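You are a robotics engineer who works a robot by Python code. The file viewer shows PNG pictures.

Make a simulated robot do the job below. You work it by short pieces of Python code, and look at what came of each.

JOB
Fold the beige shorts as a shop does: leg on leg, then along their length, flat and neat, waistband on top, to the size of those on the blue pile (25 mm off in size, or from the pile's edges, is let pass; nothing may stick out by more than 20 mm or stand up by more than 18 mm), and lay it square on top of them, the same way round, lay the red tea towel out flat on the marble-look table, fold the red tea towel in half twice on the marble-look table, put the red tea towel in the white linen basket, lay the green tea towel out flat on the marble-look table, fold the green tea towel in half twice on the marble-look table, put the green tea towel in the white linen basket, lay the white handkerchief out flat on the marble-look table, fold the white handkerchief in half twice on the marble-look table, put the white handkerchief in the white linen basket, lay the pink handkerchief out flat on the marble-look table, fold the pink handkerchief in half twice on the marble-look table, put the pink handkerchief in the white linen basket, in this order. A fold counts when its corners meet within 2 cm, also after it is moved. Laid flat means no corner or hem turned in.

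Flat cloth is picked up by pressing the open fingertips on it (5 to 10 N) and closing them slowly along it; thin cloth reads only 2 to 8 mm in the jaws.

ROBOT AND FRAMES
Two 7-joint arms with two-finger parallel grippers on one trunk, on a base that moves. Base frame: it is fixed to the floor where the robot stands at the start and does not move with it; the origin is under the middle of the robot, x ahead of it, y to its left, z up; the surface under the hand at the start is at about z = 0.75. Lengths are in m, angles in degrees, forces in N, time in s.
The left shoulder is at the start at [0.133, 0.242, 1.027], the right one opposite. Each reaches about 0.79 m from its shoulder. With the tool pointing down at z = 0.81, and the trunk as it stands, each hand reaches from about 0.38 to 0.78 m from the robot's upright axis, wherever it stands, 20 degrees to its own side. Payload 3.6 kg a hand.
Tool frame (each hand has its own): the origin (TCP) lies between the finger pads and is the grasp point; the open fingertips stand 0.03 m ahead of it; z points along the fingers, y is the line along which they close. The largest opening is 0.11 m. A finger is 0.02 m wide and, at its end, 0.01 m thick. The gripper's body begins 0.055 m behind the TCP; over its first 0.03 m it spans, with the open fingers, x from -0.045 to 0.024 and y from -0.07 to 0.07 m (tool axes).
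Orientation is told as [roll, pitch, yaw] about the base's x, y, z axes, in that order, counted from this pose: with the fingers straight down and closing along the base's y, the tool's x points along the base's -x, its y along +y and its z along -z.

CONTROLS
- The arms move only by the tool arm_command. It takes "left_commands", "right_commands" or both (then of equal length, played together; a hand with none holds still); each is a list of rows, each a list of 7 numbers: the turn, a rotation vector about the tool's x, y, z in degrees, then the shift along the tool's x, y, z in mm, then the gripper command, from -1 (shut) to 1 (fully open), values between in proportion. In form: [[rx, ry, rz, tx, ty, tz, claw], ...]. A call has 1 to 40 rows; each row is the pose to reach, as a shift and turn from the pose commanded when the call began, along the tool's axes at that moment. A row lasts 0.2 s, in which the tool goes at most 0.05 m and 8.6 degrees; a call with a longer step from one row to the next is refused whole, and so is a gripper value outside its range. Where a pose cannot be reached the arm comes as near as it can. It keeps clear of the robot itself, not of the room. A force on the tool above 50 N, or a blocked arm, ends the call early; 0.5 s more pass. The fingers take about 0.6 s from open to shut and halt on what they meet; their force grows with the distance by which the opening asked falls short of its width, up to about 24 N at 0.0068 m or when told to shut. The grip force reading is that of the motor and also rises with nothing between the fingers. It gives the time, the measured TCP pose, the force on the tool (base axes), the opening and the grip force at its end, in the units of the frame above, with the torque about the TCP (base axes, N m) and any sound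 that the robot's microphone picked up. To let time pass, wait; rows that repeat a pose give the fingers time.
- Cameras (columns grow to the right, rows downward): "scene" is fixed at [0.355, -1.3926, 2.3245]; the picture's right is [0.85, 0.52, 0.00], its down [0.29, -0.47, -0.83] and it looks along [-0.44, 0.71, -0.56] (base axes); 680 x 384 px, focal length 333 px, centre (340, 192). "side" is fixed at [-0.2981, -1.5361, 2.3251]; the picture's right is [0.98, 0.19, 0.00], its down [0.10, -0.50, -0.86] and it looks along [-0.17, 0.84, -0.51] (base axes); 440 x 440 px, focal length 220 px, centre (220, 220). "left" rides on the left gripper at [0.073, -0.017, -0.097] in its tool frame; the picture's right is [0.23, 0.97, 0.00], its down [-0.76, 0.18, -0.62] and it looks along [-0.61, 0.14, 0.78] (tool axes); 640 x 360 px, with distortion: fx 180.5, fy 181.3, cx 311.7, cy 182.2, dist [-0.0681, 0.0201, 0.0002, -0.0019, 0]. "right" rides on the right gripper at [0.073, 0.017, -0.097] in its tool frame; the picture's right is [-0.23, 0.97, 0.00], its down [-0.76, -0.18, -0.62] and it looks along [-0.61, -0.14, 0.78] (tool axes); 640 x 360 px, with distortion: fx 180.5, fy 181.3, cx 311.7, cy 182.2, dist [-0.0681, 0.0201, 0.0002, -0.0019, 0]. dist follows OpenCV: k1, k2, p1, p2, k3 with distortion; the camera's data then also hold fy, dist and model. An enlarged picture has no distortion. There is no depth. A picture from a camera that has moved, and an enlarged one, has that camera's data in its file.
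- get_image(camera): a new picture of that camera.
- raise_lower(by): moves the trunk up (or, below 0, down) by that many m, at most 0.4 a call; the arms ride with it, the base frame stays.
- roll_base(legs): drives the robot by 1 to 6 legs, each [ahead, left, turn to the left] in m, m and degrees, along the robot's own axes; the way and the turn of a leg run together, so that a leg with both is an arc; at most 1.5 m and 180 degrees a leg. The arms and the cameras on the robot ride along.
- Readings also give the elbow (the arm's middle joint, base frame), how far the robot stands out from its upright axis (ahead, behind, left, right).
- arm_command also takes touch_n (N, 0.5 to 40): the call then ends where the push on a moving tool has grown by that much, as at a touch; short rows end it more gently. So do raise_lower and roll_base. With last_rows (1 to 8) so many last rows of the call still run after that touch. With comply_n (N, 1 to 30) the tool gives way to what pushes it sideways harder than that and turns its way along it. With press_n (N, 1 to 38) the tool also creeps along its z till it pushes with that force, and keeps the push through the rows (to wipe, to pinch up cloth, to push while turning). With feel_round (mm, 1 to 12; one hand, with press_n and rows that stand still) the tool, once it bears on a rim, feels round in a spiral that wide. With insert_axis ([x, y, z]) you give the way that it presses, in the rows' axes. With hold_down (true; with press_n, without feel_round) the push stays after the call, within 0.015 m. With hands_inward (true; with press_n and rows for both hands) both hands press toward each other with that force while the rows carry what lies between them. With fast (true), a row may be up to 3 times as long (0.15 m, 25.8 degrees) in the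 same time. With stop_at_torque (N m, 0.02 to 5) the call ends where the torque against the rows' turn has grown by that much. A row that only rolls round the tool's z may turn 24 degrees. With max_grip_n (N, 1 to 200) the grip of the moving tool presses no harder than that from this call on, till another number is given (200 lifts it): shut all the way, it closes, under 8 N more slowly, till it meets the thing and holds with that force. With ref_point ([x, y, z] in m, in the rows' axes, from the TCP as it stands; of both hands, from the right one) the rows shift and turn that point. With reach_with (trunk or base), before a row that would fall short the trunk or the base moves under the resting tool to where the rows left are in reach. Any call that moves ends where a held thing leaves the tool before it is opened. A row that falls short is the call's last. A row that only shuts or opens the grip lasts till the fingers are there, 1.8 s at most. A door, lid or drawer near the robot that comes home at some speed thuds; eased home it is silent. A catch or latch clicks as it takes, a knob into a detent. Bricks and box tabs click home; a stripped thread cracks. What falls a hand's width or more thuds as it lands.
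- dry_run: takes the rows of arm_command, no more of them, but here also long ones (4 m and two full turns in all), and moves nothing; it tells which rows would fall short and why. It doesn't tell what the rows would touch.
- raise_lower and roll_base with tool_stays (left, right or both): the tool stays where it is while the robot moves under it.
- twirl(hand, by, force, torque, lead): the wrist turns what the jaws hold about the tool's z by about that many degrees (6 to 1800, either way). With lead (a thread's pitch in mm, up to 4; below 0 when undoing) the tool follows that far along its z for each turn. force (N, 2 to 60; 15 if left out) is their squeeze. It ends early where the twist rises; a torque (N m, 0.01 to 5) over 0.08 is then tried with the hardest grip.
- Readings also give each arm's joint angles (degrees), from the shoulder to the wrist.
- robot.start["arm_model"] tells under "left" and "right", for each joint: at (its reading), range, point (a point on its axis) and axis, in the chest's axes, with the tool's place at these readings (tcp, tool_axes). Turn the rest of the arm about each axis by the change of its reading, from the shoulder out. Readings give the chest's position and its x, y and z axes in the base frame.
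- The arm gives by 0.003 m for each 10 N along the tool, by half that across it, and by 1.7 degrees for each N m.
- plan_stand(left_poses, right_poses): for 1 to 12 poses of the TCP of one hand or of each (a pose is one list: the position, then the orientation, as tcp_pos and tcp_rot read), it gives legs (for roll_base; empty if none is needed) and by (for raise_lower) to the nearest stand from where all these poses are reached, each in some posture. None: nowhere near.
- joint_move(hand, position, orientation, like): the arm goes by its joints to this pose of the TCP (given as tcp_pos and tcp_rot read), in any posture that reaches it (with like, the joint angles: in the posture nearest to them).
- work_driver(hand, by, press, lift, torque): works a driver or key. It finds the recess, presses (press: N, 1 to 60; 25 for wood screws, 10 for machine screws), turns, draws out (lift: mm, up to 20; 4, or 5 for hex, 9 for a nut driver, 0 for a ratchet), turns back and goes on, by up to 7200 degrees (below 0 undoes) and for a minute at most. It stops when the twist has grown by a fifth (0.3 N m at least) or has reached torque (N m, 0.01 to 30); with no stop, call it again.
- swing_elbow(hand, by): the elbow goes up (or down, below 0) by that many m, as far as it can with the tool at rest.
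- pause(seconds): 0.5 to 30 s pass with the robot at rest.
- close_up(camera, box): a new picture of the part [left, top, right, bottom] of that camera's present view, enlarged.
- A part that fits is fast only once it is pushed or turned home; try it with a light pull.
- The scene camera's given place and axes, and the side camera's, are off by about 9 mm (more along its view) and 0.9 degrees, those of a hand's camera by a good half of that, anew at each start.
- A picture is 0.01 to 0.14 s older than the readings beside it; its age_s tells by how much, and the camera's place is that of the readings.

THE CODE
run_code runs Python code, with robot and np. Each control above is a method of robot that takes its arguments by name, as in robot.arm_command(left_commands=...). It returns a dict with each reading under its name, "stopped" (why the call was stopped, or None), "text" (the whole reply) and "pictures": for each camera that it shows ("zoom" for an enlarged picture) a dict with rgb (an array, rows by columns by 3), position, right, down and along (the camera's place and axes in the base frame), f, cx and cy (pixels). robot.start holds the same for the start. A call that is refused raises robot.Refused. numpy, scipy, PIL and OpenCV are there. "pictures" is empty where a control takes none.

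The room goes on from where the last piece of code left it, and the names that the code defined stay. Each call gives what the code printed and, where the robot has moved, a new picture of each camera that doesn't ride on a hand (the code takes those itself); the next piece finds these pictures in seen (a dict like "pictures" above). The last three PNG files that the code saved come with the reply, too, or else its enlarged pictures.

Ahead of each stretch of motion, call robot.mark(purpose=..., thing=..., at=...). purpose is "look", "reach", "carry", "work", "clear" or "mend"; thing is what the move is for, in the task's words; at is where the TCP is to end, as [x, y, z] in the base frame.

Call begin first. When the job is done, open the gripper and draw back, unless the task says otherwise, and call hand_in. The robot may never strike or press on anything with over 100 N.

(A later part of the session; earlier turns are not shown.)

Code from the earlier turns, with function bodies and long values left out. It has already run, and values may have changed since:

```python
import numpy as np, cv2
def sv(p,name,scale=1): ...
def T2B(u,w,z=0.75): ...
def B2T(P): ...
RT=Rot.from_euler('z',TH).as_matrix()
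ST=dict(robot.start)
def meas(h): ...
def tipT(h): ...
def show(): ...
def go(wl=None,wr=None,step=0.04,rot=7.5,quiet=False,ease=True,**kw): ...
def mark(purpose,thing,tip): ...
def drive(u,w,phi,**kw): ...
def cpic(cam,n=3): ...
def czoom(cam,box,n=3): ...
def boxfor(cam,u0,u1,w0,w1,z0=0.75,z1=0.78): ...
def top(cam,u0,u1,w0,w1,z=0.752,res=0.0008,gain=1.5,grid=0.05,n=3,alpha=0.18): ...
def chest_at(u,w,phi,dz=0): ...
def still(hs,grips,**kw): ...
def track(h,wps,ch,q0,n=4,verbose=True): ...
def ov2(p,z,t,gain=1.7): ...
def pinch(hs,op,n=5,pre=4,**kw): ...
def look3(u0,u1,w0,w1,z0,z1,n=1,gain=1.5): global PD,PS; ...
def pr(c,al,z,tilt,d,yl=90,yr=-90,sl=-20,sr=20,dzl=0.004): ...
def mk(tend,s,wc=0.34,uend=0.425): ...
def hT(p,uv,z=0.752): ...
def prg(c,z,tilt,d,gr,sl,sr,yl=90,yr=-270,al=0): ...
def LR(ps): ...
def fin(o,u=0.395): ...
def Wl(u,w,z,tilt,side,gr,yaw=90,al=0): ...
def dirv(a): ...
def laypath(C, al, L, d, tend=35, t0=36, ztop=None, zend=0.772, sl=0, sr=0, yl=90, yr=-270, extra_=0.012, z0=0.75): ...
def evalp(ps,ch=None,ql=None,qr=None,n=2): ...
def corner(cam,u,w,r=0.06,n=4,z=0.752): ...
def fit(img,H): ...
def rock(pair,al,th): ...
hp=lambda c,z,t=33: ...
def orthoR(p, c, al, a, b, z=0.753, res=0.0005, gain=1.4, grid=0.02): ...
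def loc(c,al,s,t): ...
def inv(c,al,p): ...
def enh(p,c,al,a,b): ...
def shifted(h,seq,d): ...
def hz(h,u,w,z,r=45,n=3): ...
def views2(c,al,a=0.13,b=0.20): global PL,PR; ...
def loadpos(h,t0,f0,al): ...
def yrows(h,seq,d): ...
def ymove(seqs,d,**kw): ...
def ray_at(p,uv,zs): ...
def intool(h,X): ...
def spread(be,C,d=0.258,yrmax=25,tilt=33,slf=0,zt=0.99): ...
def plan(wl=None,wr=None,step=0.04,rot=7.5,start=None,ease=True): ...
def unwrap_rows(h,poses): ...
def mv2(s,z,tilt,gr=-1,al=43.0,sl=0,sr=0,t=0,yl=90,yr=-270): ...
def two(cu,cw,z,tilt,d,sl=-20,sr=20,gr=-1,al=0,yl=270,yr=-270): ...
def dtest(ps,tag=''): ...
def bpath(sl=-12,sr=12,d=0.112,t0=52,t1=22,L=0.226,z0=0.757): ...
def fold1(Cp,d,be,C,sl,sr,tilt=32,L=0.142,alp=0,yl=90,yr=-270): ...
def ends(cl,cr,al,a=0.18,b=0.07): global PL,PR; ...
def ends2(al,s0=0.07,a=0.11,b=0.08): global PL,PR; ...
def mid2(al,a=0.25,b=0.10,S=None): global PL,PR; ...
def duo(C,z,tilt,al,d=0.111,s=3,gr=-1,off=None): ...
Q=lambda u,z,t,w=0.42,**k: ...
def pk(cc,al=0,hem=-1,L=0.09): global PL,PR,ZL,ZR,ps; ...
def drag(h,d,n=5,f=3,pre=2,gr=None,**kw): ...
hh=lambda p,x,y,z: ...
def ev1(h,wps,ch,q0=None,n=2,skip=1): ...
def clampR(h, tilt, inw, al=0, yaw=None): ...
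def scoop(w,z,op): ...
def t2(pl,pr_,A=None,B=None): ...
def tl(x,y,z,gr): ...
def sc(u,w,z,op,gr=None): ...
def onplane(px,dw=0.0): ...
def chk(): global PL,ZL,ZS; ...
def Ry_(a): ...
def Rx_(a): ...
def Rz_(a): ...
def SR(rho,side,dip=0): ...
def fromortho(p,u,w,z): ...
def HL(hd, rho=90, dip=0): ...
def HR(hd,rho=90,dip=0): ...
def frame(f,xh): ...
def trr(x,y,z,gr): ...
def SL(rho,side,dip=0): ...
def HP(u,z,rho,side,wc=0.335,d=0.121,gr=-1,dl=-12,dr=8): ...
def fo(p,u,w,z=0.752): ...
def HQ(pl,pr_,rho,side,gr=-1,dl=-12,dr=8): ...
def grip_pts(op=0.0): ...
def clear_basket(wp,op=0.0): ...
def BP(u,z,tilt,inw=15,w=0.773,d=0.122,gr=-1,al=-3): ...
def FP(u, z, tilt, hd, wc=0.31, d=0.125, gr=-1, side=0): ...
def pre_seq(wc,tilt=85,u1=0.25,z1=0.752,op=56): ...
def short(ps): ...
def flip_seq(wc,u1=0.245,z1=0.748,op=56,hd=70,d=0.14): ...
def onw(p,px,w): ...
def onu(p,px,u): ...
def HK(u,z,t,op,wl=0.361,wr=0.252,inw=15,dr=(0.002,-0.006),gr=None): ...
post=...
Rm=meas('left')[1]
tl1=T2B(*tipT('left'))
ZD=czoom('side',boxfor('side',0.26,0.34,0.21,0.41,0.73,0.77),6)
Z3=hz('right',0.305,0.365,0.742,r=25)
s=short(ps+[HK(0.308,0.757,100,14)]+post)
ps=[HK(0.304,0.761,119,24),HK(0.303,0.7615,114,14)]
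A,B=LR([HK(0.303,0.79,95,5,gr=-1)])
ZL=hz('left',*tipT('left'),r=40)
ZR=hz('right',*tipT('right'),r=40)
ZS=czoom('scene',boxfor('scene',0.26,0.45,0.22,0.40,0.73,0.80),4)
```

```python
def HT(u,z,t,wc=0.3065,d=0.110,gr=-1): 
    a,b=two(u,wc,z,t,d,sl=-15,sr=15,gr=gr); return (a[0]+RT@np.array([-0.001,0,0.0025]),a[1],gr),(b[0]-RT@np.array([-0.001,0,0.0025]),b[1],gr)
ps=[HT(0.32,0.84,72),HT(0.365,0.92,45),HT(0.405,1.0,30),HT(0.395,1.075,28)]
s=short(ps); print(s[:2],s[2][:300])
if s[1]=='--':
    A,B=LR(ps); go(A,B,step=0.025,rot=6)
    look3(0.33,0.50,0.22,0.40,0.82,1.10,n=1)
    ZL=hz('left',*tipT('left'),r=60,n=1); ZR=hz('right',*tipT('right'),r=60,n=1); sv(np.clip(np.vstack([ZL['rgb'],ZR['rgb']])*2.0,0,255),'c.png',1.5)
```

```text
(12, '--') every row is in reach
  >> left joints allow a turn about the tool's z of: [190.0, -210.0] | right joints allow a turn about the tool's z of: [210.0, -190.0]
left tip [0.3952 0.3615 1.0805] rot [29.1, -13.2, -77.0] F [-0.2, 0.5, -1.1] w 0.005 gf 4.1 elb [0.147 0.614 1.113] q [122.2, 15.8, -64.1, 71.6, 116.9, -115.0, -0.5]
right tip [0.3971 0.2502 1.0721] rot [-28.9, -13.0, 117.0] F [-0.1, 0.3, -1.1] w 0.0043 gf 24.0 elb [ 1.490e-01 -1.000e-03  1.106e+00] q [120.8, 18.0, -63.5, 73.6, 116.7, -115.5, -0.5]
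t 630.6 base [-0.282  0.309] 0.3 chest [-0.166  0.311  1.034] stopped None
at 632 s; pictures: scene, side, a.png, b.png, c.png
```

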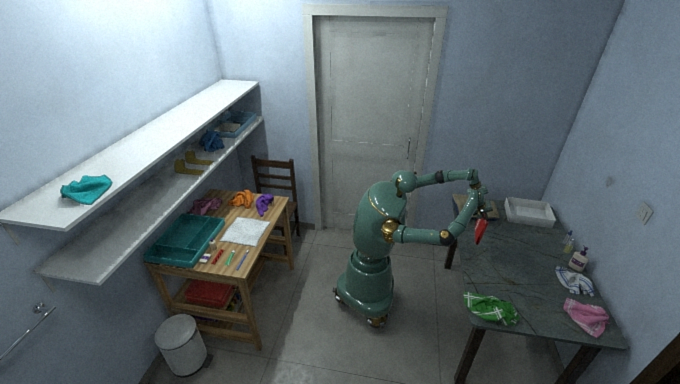

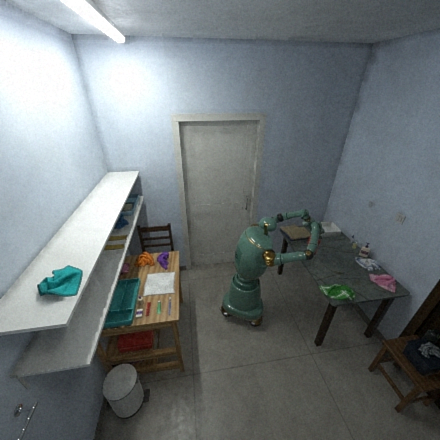

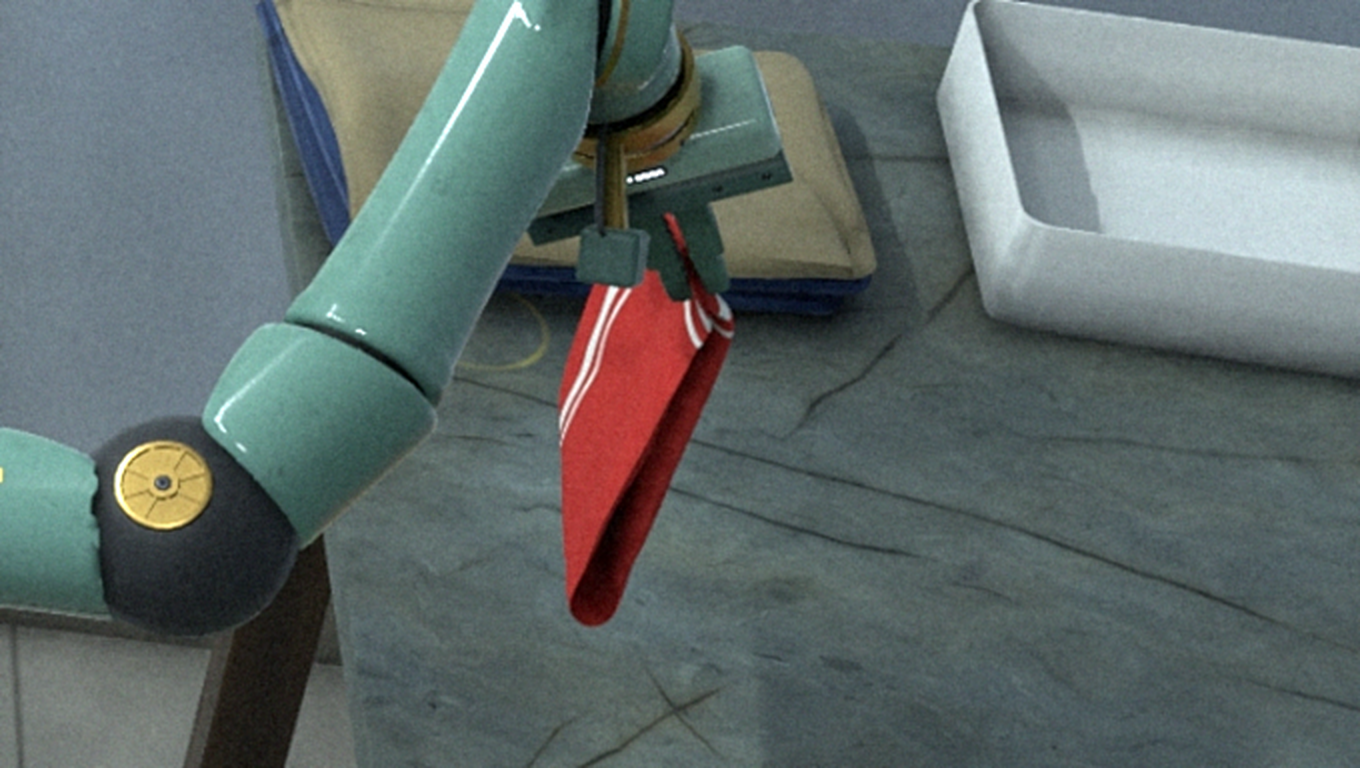

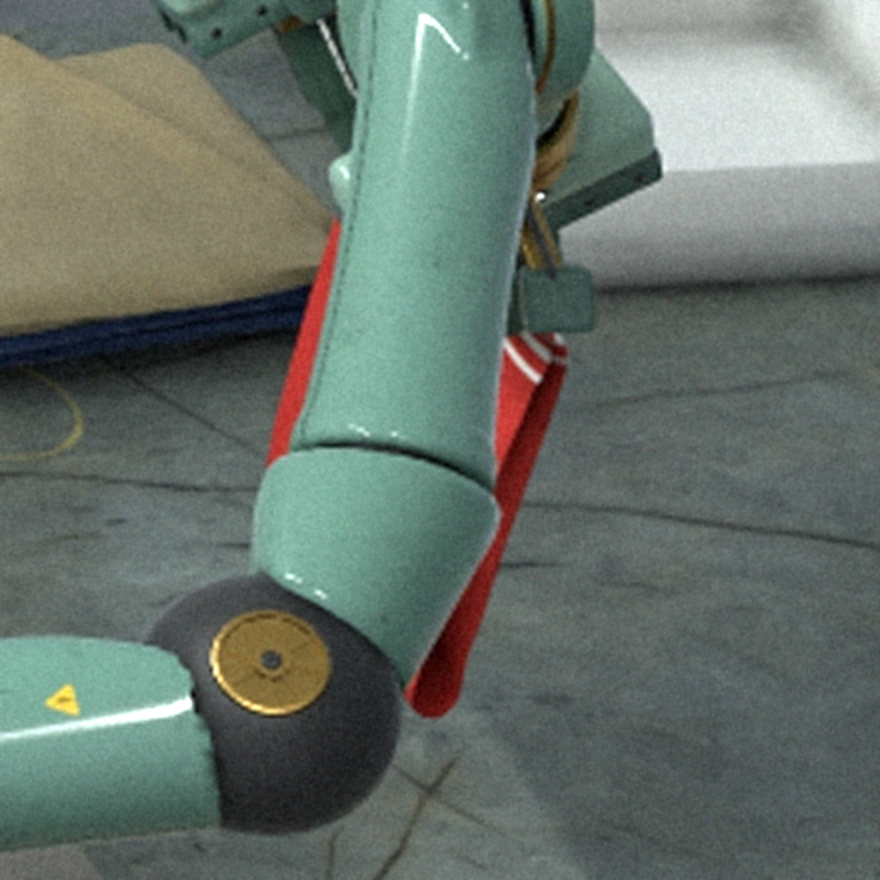

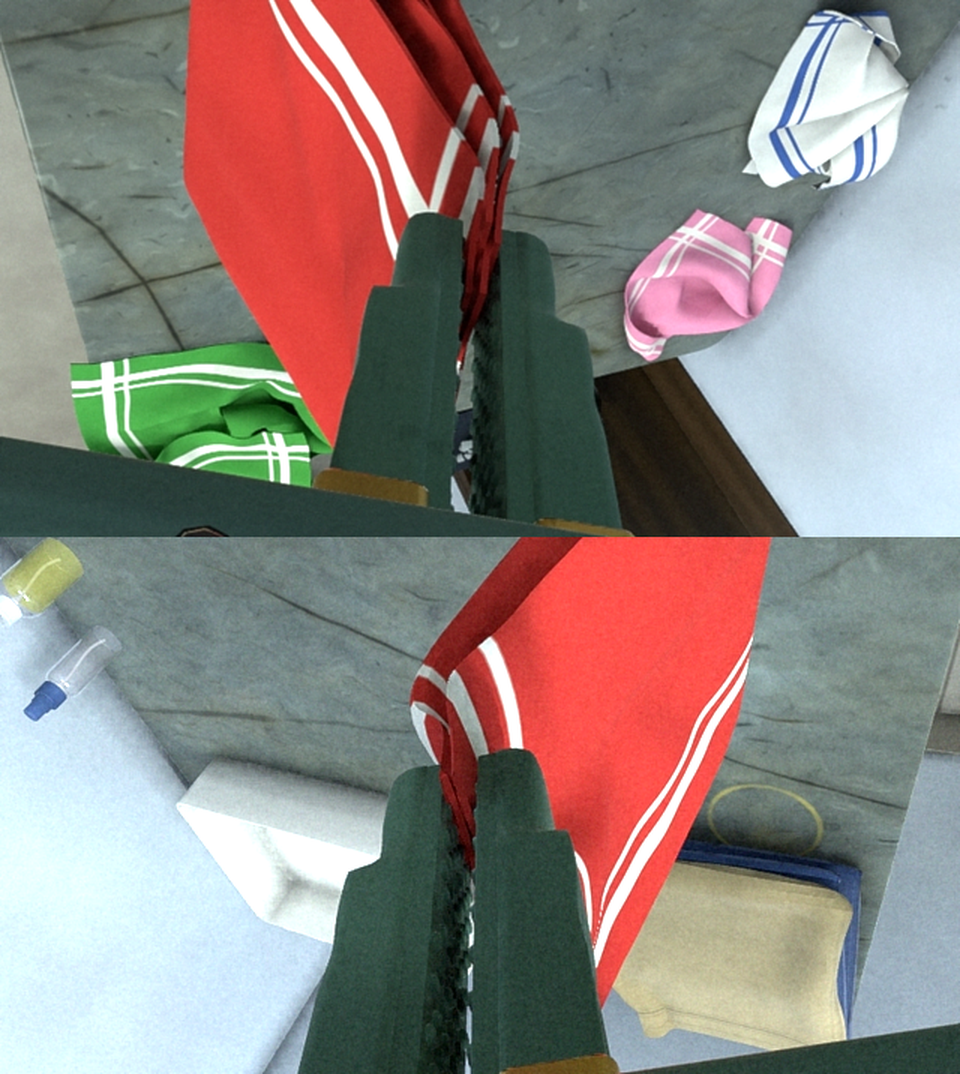

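```python
def BP(u,z,t,w=0.772,d=0.110,gr=-1,al=-3):
    a,b=two(u,w-(u-0.8455)*0.058,z,t,d,sl=-15,sr=15,gr=gr,al=al); o=RT@np.array([-0.001,0,0.0025]); return (a[0]+o,a[1],gr),(b[0]-o,b[1],gr)
psB=[BP(0.83,1.075,42),BP(0.925,1.065,55),BP(0.93,0.975,55),BP(0.86,0.915,45),BP(0.80,0.845,32),BP(0.765,0.792,22)]
for st in((0.07,0.68,3),(0.075,0.67,4)):
    print(st,evalp(psB,chest_at(*st)))
    A,B=LR(psB); ol=track('left',A,chest_at(*st),ST['left_joint angles'],n=2,verbose=False); print(np.round([B2T(x[3][3]) for x in ol[1::2]],2).tolist())
print({k:v for k,v in ST.items() if 'stand' in k or 'out' in k})
```

```text
(0.07, 0.68, 3)  l e0.000/0 marg [51, 30, 76, 32, 57, 57, 111] minelbz 0.96 r e0.000/0 marg [49, 17, 66, 27, 61, 57, 136] minelbz 0.97 gap 0.161
[[0.48, 1.02, 1.08], [0.5, 0.96, 1.09], [0.5, 0.98, 1.03], [0.48, 1.04, 0.99], [0.47, 1.07, 0.98], [0.46, 1.07, 0.96]]
(0.075, 0.67, 4)  l e0.000/0 marg [51, 30, 77, 33, 57, 57, 110] minelbz 0.96 r e0.000/0 marg [49, 20, 67, 33, 61, 57, 141] minelbz 0.97 gap 0.161
[[0.48, 1.02, 1.08], [0.5, 0.96, 1.08], [0.5, 0.98, 1.03], [0.48, 1.04, 0.99], [0.47, 1.06, 0.97], [0.46, 1.06, 0.96]]
{'stands out': [0.69, 0.32, 0.38, 0.39], "right joints allow a turn about the tool's z of": [210.0, -190.0], "left joints allow a turn about the tool's z of": [190.0, -210.0], 'left hand out of reach, approached as far as the arm can': 'row 1'}
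at 632 s; pictures: none, as the robot has not moved
```

```python
drive(0.072,0.672,4)
s=short(psB); print(s[:2],s[2][:300])
sv(top('scene',0.66,1.04,0.60,0.94,z=0.821,res=0.0005,grid=0.02,gain=1.1),'a.png',1.3)
PL=cpic('left',1); PR=cpic('right',1); sv(np.clip(np.vstack([PL['rgb'],PR['rgb']])*1.2,0,255),'b.png',1.5)
```

```text
left tip [0.7454 0.7587 1.0804] rot [28.7, -13.4, -73.6] F [-0.2, 0.5, -1.1] w 0.005 gf 4.9 elb [0.483 0.996 1.114] q [122.4, 15.6, -64.1, 71.1, 117.4, -115.3, -0.5]
right tip [0.7541 0.6479 1.0719] rot [-29.0, -13.1, 120.3] F [-0.3, 0.3, -1.0] w 0.0043 gf 23.7 elb [0.52  0.383 1.105] q [120.7, 18.0, -63.5, 73.7, 116.6, -115.4, -0.4]
t 640.1 base [0.073 0.668] 3.8 chest [0.188 0.676 1.034] stopped None
(15, '--') every row is in reach
at 640 s; pictures: scene, side, a.png, b.png
```

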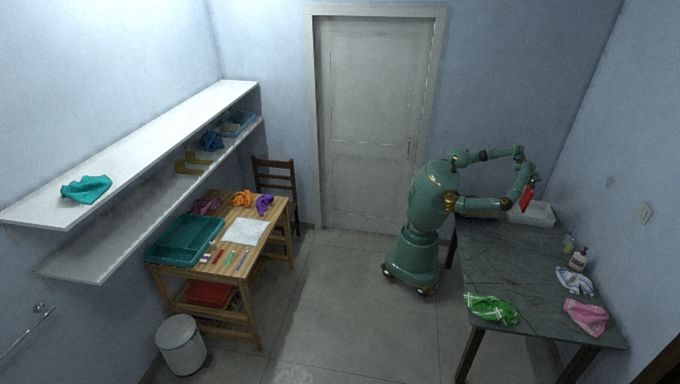

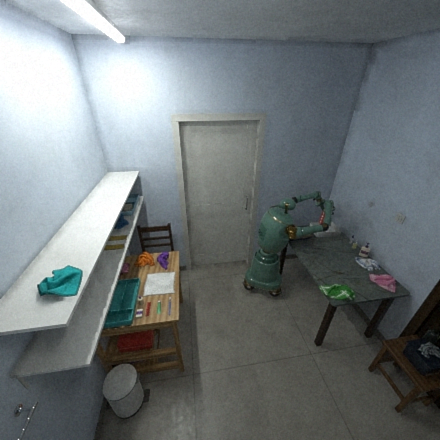

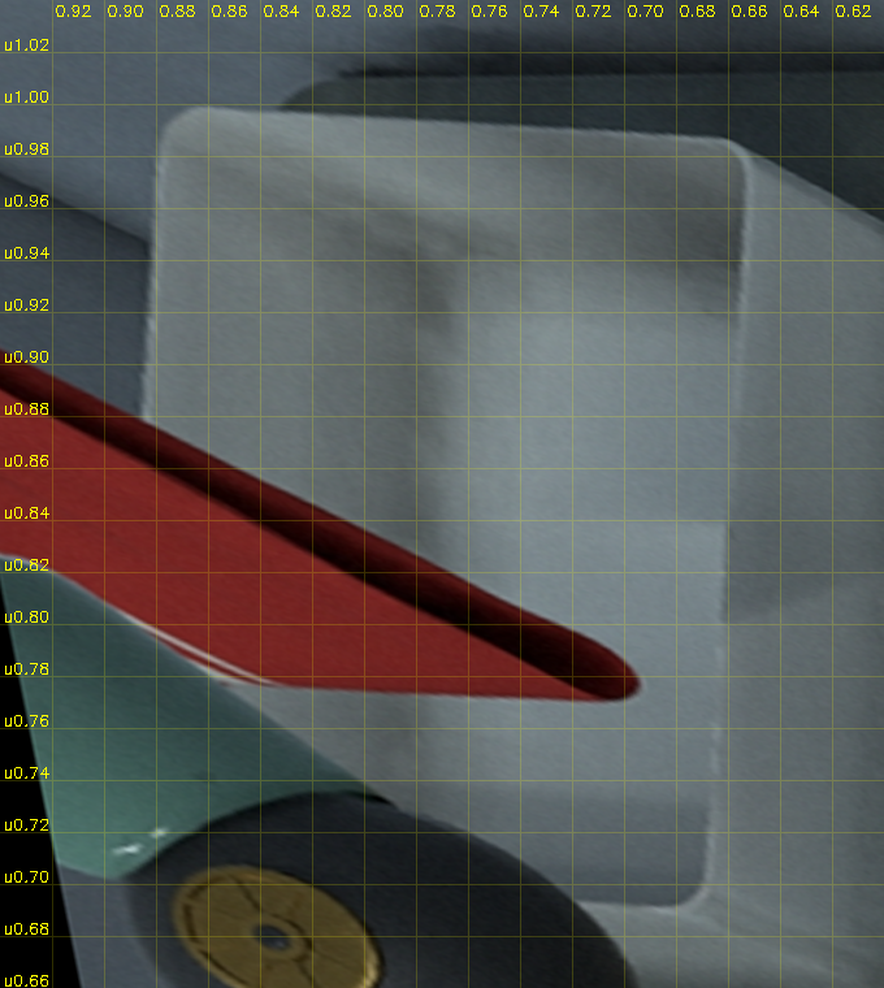

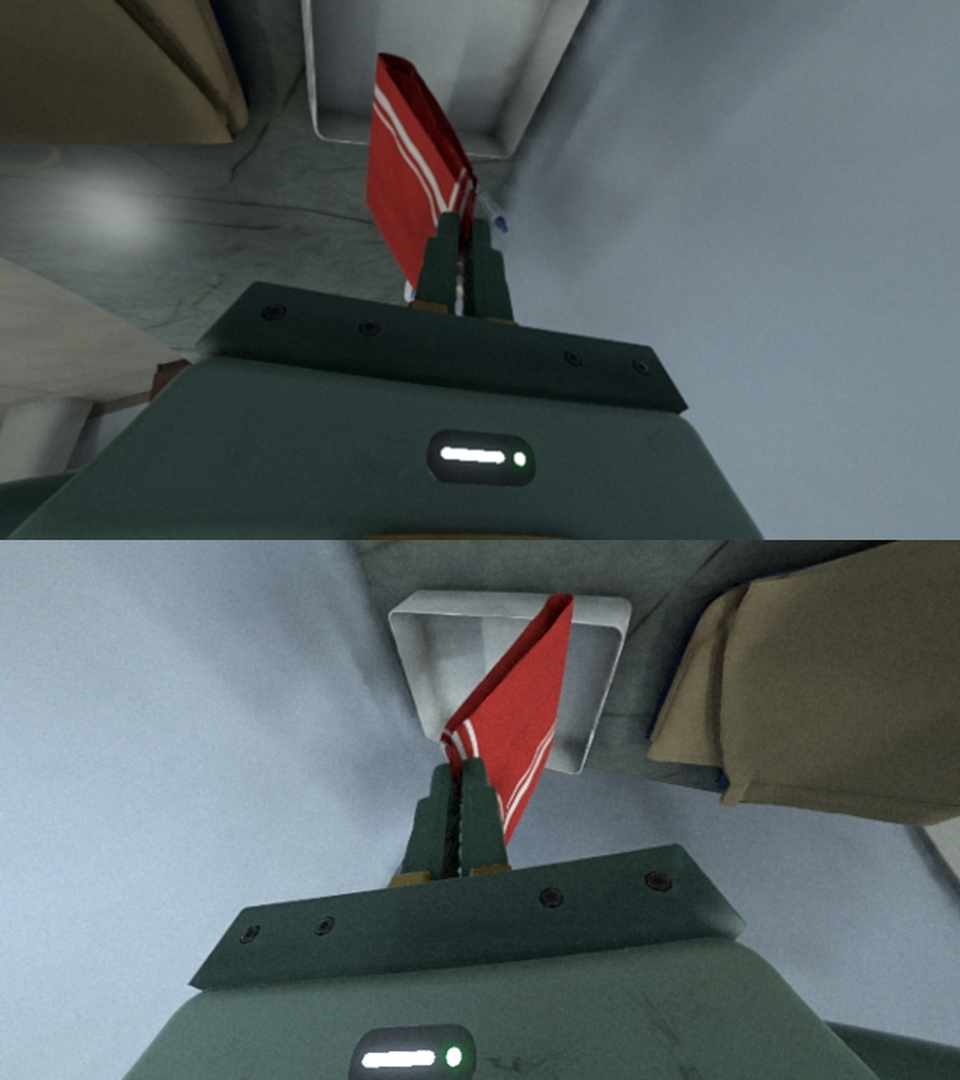

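```python
print('R',hh(PR,630,628-540,0.821),hh(PR,389,612-540,0.821),hh(PR,582,772-540,0.821),'L',hh(PL,315,138,0.827),hh(PL,512,157,0.827))
A,B=LR([BP(0.83,1.075,42),BP(0.925,1.065,55),BP(0.935,0.992,55)]); go(A,B,step=0.02,rot=5)
look3(0.72,1.0,0.66,0.88,0.76,1.0,n=1,gain=1.2)
PL=cpic('left',1); PR=cpic('right',1); sv(np.clip(np.vstack([PL['rgb'],PR['rgb']])*1.3,0,255),'c.png',1.5)
```

```text
R [0.6879 0.6728 0.821 ] [0.9844 0.6548 0.821 ] [0.7011 0.888  0.821 ] L [0.6882 0.6632 0.827 ] [0.9913 0.6453 0.827 ]
  >> left joints allow a turn about the tool's z of: [110.0, -240.0] | right joints allow a turn about the tool's z of: [210.0, -140.0]
left tip [0.9371 0.8219 0.998 ] rot [55.8, -8.7, -85.1] F [0.6, 0.3, -1.7] w 0.005 gf 4.1 elb [0.502 0.966 1.032] q [106.1, 9.4, -53.5, 41.2, 76.3, -64.1, -61.2]
right tip [0.9328 0.7124 0.9888] rot [-55.6, -8.3, 119.4] F [0.0, 0.4, -1.2] w 0.0043 gf 23.9 elb [0.527 0.496 1.05 ] q [110.7, -2.6, -69.6, 37.4, 64.5, -63.7, -29.8]
t 644.2 base [0.073 0.667] 3.8 chest [0.189 0.676 1.034] stopped None
at 644 s; pictures: scene, side, a.png, b.png, c.png
```

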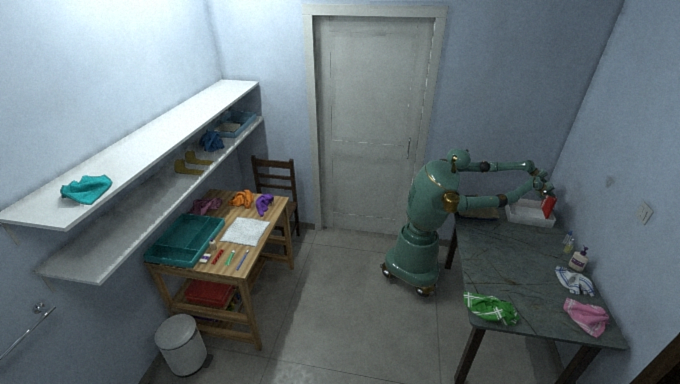

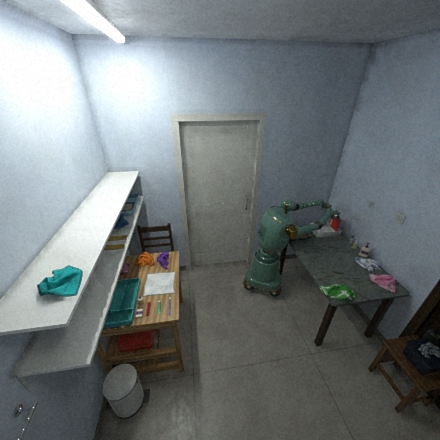

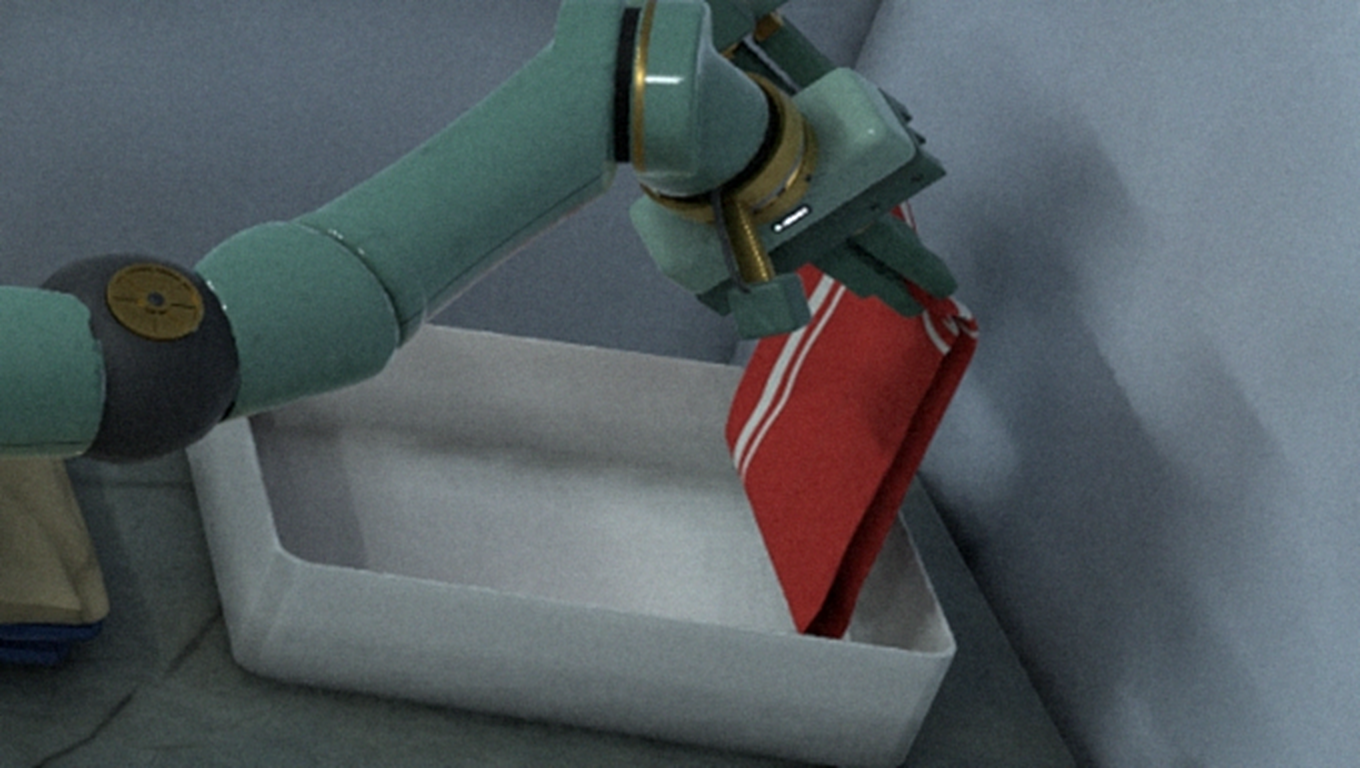

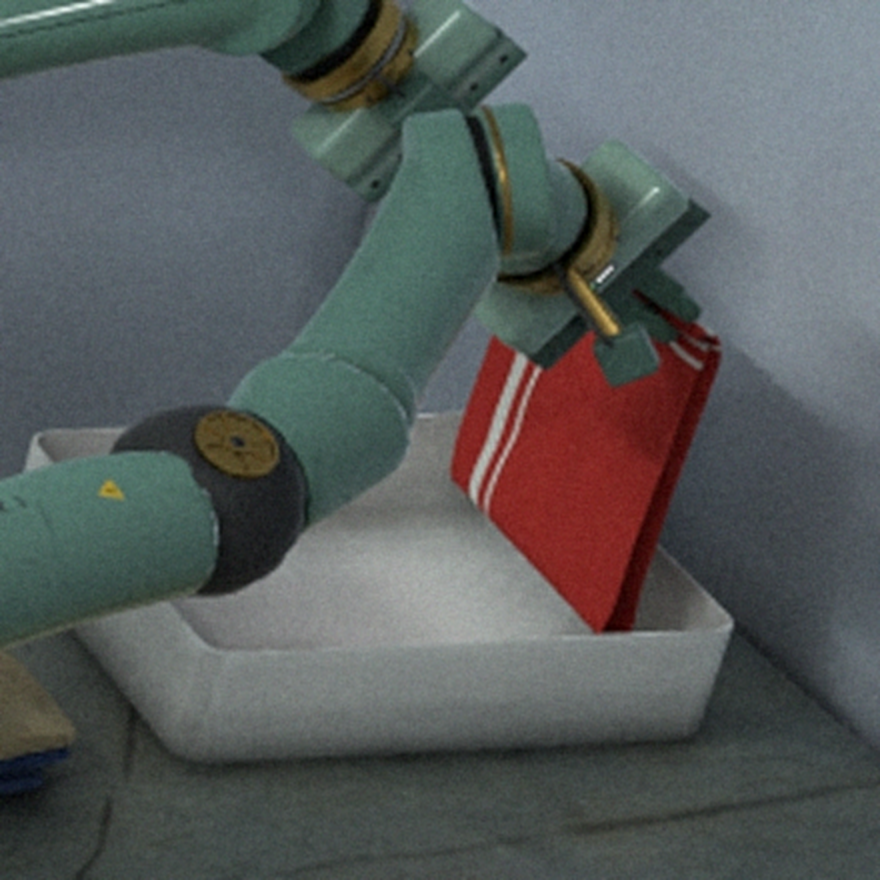

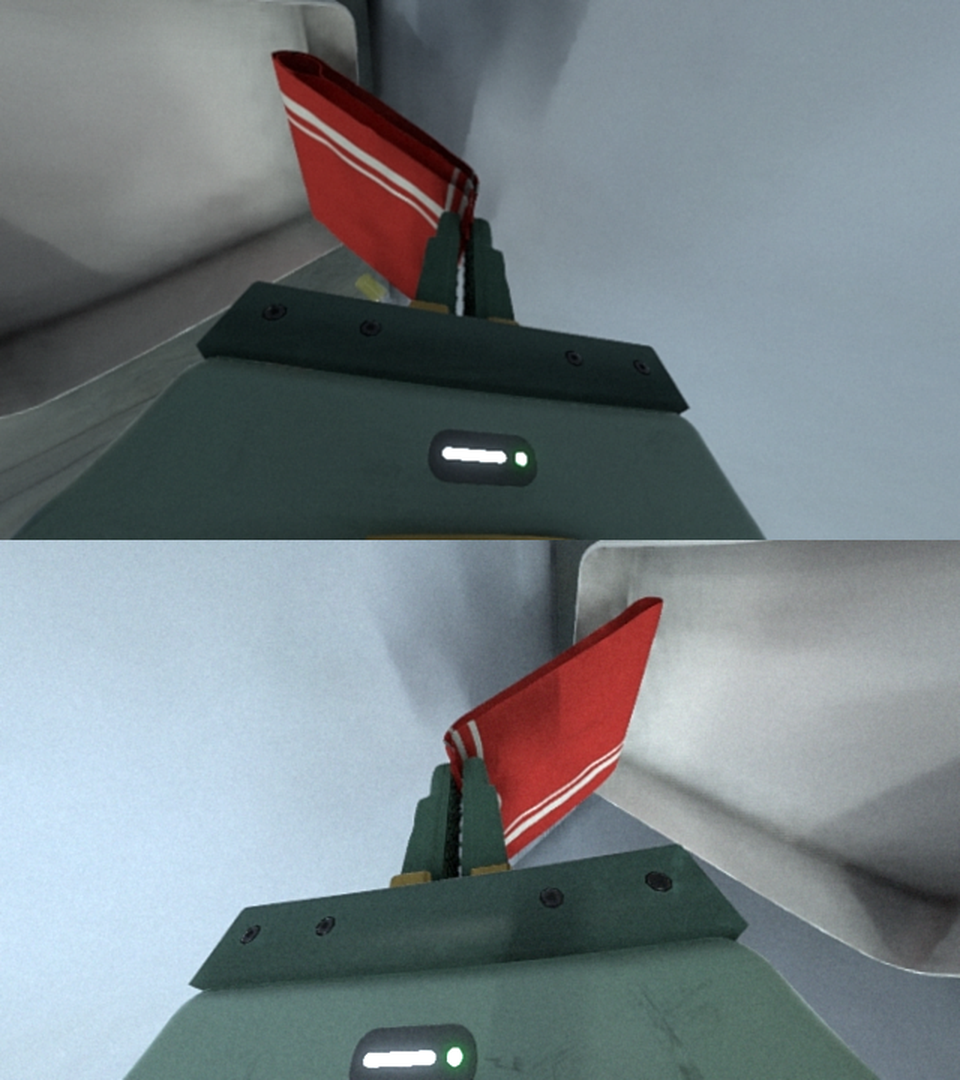

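```python
ps=[BP(0.937,0.958,55),BP(0.908,0.943,52),BP(0.868,0.916,46),BP(0.825,0.872,38),BP(0.788,0.825,30),BP(0.766,0.792,24)]
print([[clear_basket(w,0.014) for w in p] for p in ps[-2:]])
s=short(ps); print(s[:2])
if s[1]=='--':
    A,B=LR(ps); go(A,B,step=0.016,rot=5)
    look3(0.72,1.0,0.66,0.88,0.76,0.86,n=2,gain=1.2)
    PL=cpic('left',2); PR=cpic('right',2); sv(np.clip(np.vstack([PL['rgb'],PR['rgb']])*1.4,0,255),'c.png',1.5)
```

```text
[[(34, 81), (31, 69)], [(20, 53), (17, 41)]]
(8, '--')
  >> left joints allow a turn about the tool's z of: [140.0, -200.0] | right joints allow a turn about the tool's z of: [170.0, -170.0]
left tip [0.7684 0.8331 0.7986] rot [25.0, -13.5, -79.4] F [0.1, 0.5, -0.7] w 0.005 gf 4.0 elb [0.456 1.064 0.941] q [88.2, 29.1, -63.6, 81.2, 92.6, -88.6, -28.2]
right tip [0.7649 0.722  0.789 ] rot [-24.9, -13.9, 113.3] F [0.1, 0.5, -1.0] w 0.0043 gf 24.3 elb [0.527 0.421 0.957] q [94.0, 11.3, -75.7, 75.2, 82.8, -87.6, 1.4]
t 648.7 base [0.073 0.667] 3.8 chest [0.188 0.676 1.034] stopped None
at 649 s; pictures: scene, side, a.png, b.png, c.png
```

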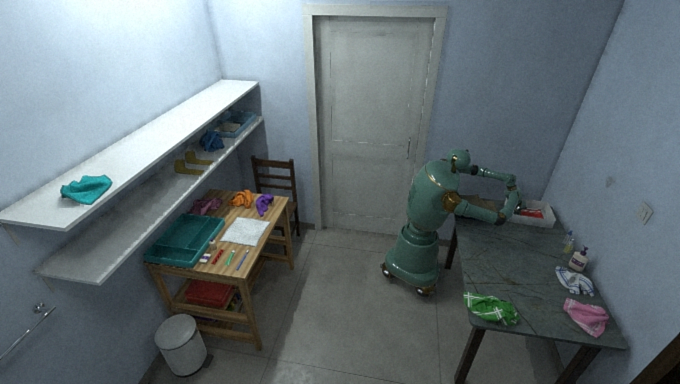

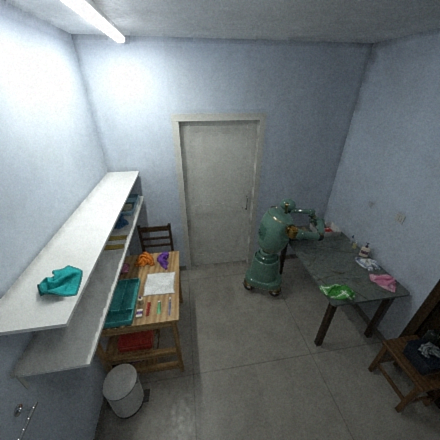

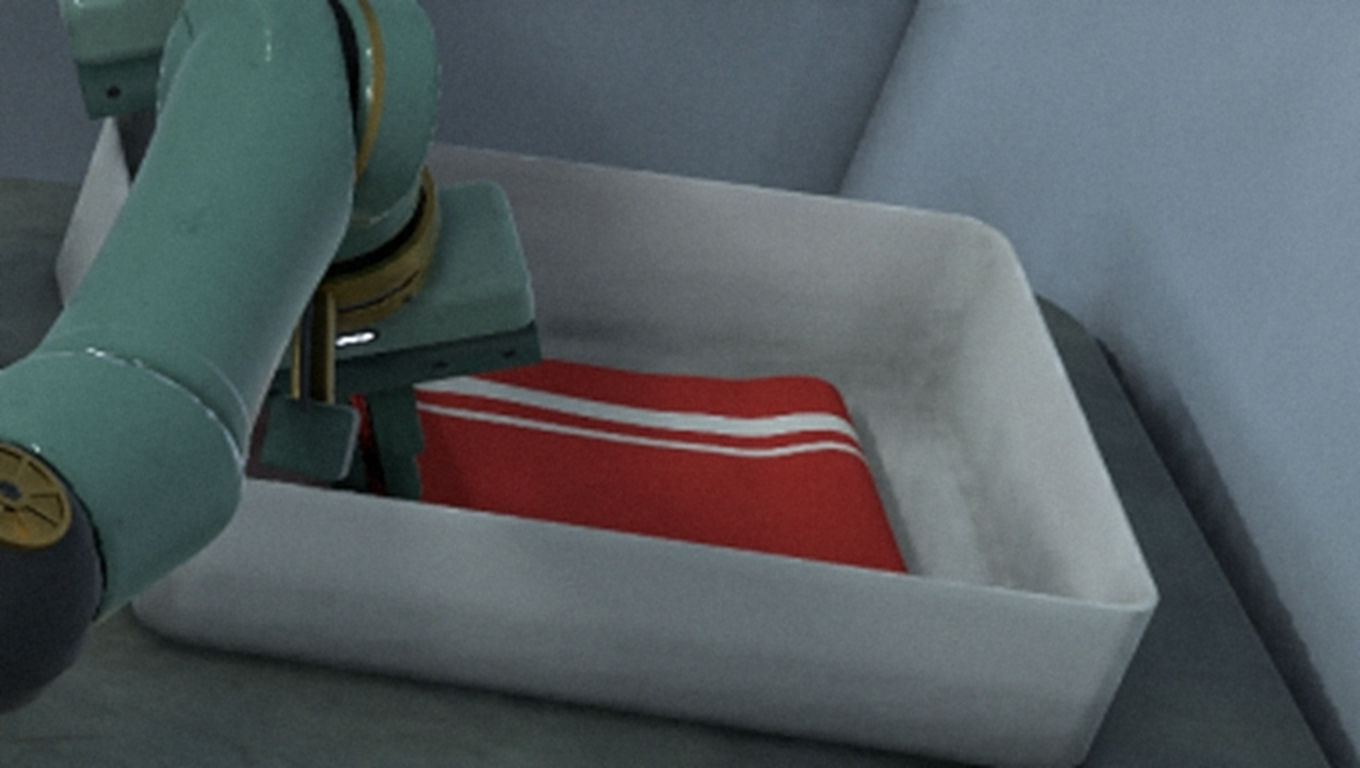

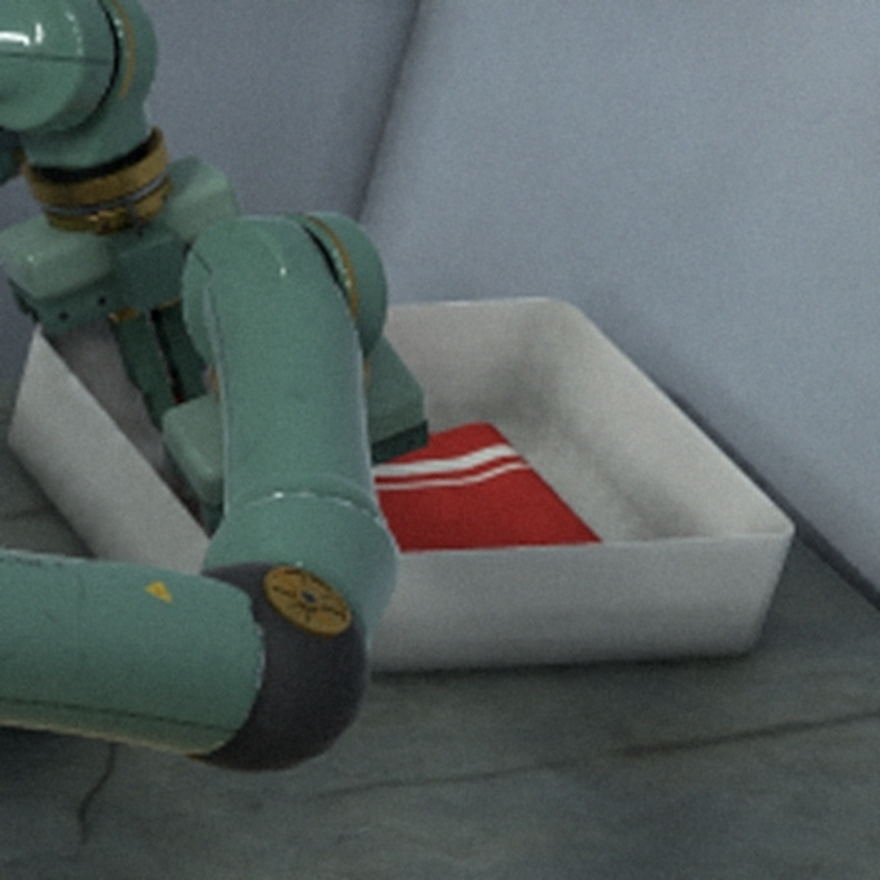

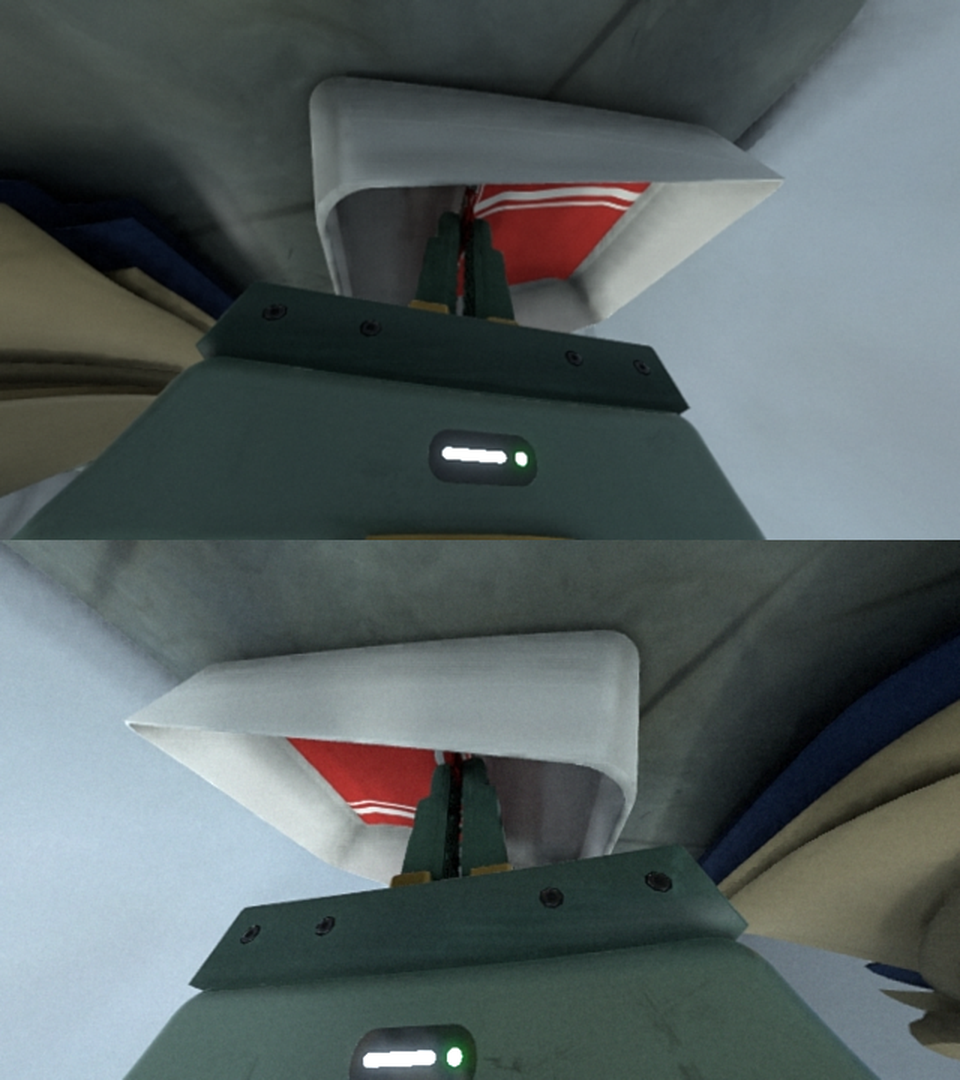

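```python
show()
PL=cpic('left',2); PR=cpic('right',2)
sv(np.clip(np.vstack([PL['rgb'],PR['rgb']])*1.5,0,255),'a.png',1.5)
ps=czoom('scene',boxfor('scene',0.66,1.02,0.62,0.93,0.75,0.85),3); sv(np.clip(ps['rgb']*1.5,0,255),'b.png',2)
pd=czoom('side',boxfor('side',0.66,1.02,0.62,0.93,0.75,0.85),3); sv(np.clip(pd['rgb']*1.5,0,255),'c.png',2)
```

```text
left tip [0.7684 0.8331 0.7986] rot [25.0, -13.5, -79.4] F [0.1, 0.5, -0.7] w 0.005 gf 4.0 elb [0.456 1.064 0.941] q [88.2, 29.1, -63.6, 81.2, 92.6, -88.6, -28.2]
right tip [0.7649 0.722  0.789 ] rot [-24.9, -13.9, 113.3] F [0.1, 0.5, -1.0] w 0.0043 gf 24.3 elb [0.527 0.421 0.957] q [94.0, 11.3, -75.7, 75.2, 82.8, -87.6, 1.4]
t 648.7 base [0.073 0.667] 3.8 chest [0.188 0.676 1.034] stopped None
at 649 s; pictures: a.png, b.png, c.png
```

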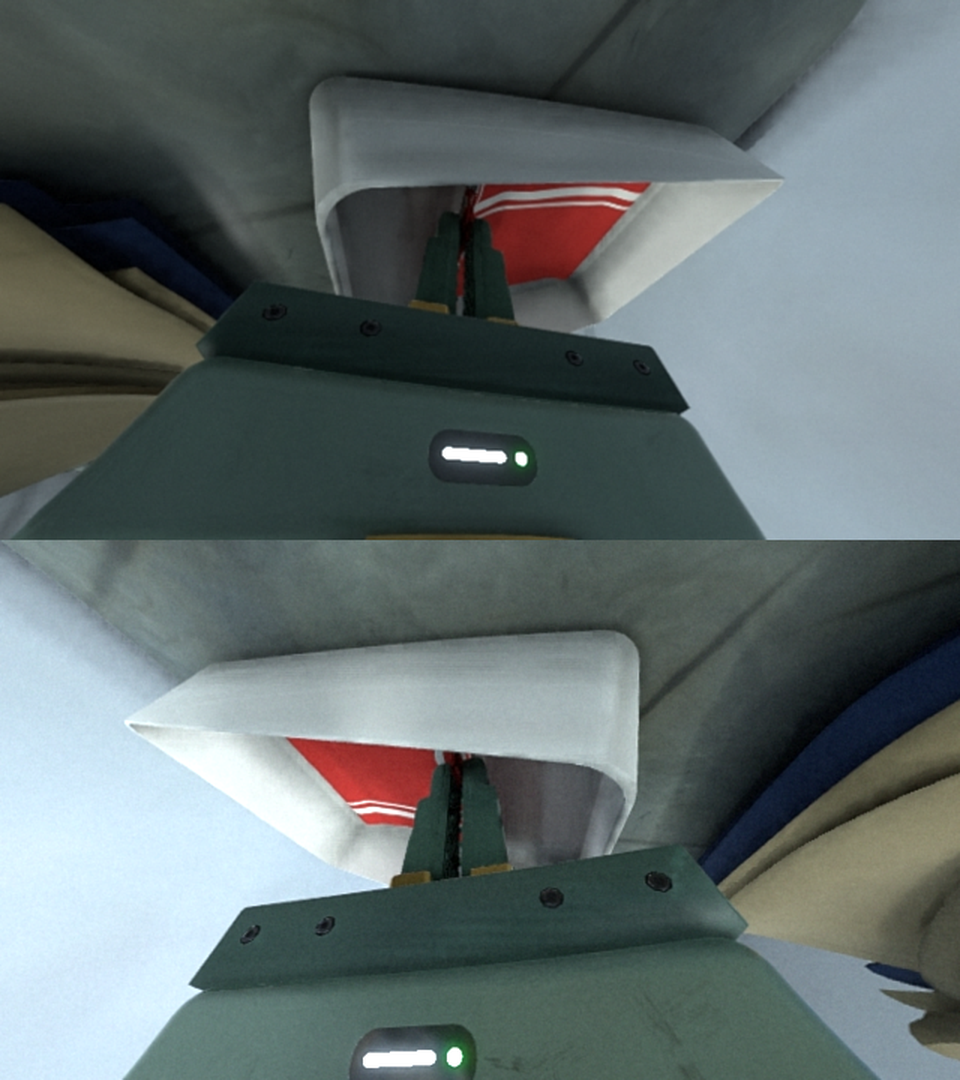

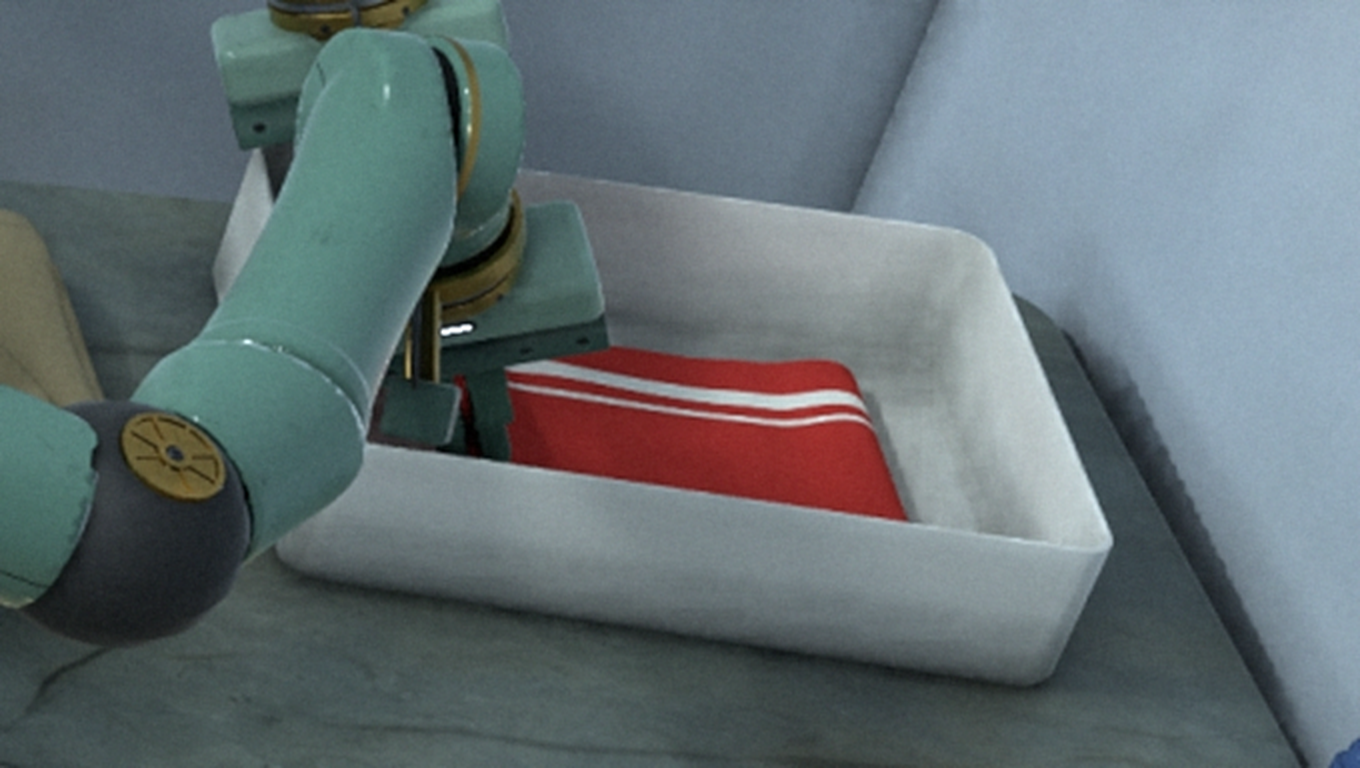

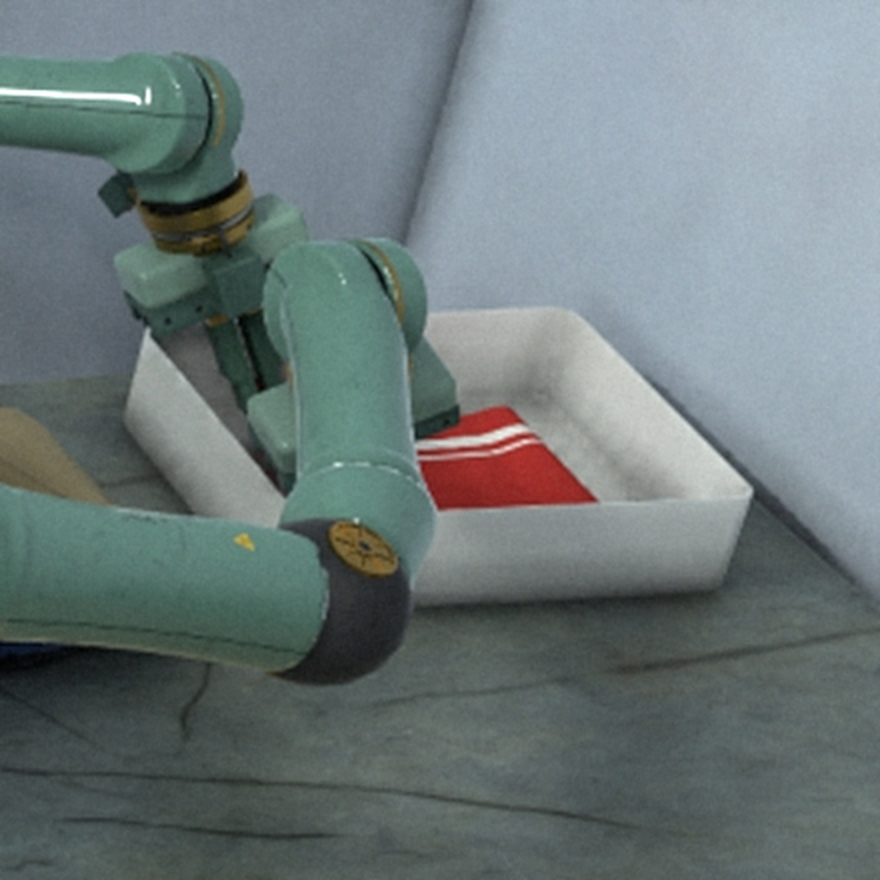

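```python
for u,z,t,op in [(0.766,0.792,24,0),(0.764,0.782,24,0),(0.762,0.778,22,0),(0.762,0.778,22,16),(0.766,0.778,26,16),(0.752,0.80,24,16),(0.742,0.825,24,16),(0.73,0.86,22,16)]:
    a,b=BP(u,z,t); print(u,z,t,op,clear_basket(a,op/1000),clear_basket(b,op/1000))
```

```text
0.766 0.792 24 0 (26, 53) (17, 41)
0.764 0.782 24 0 (18, 46) (10, 36)
0.762 0.778 22 0 (17, 45) (8, 35)
0.762 0.778 22 16 (12, 45) (8, 35)
0.766 0.778 26 16 (12, 42) (3, 32)
0.752 0.8 24 16 (10, 47) (8, 35)
0.742 0.825 24 16 (17, 64) (10, 53)
0.73 0.86 22 16 (35, 97) (27, 87)
at 649 s; pictures: none, as the robot has not moved
```

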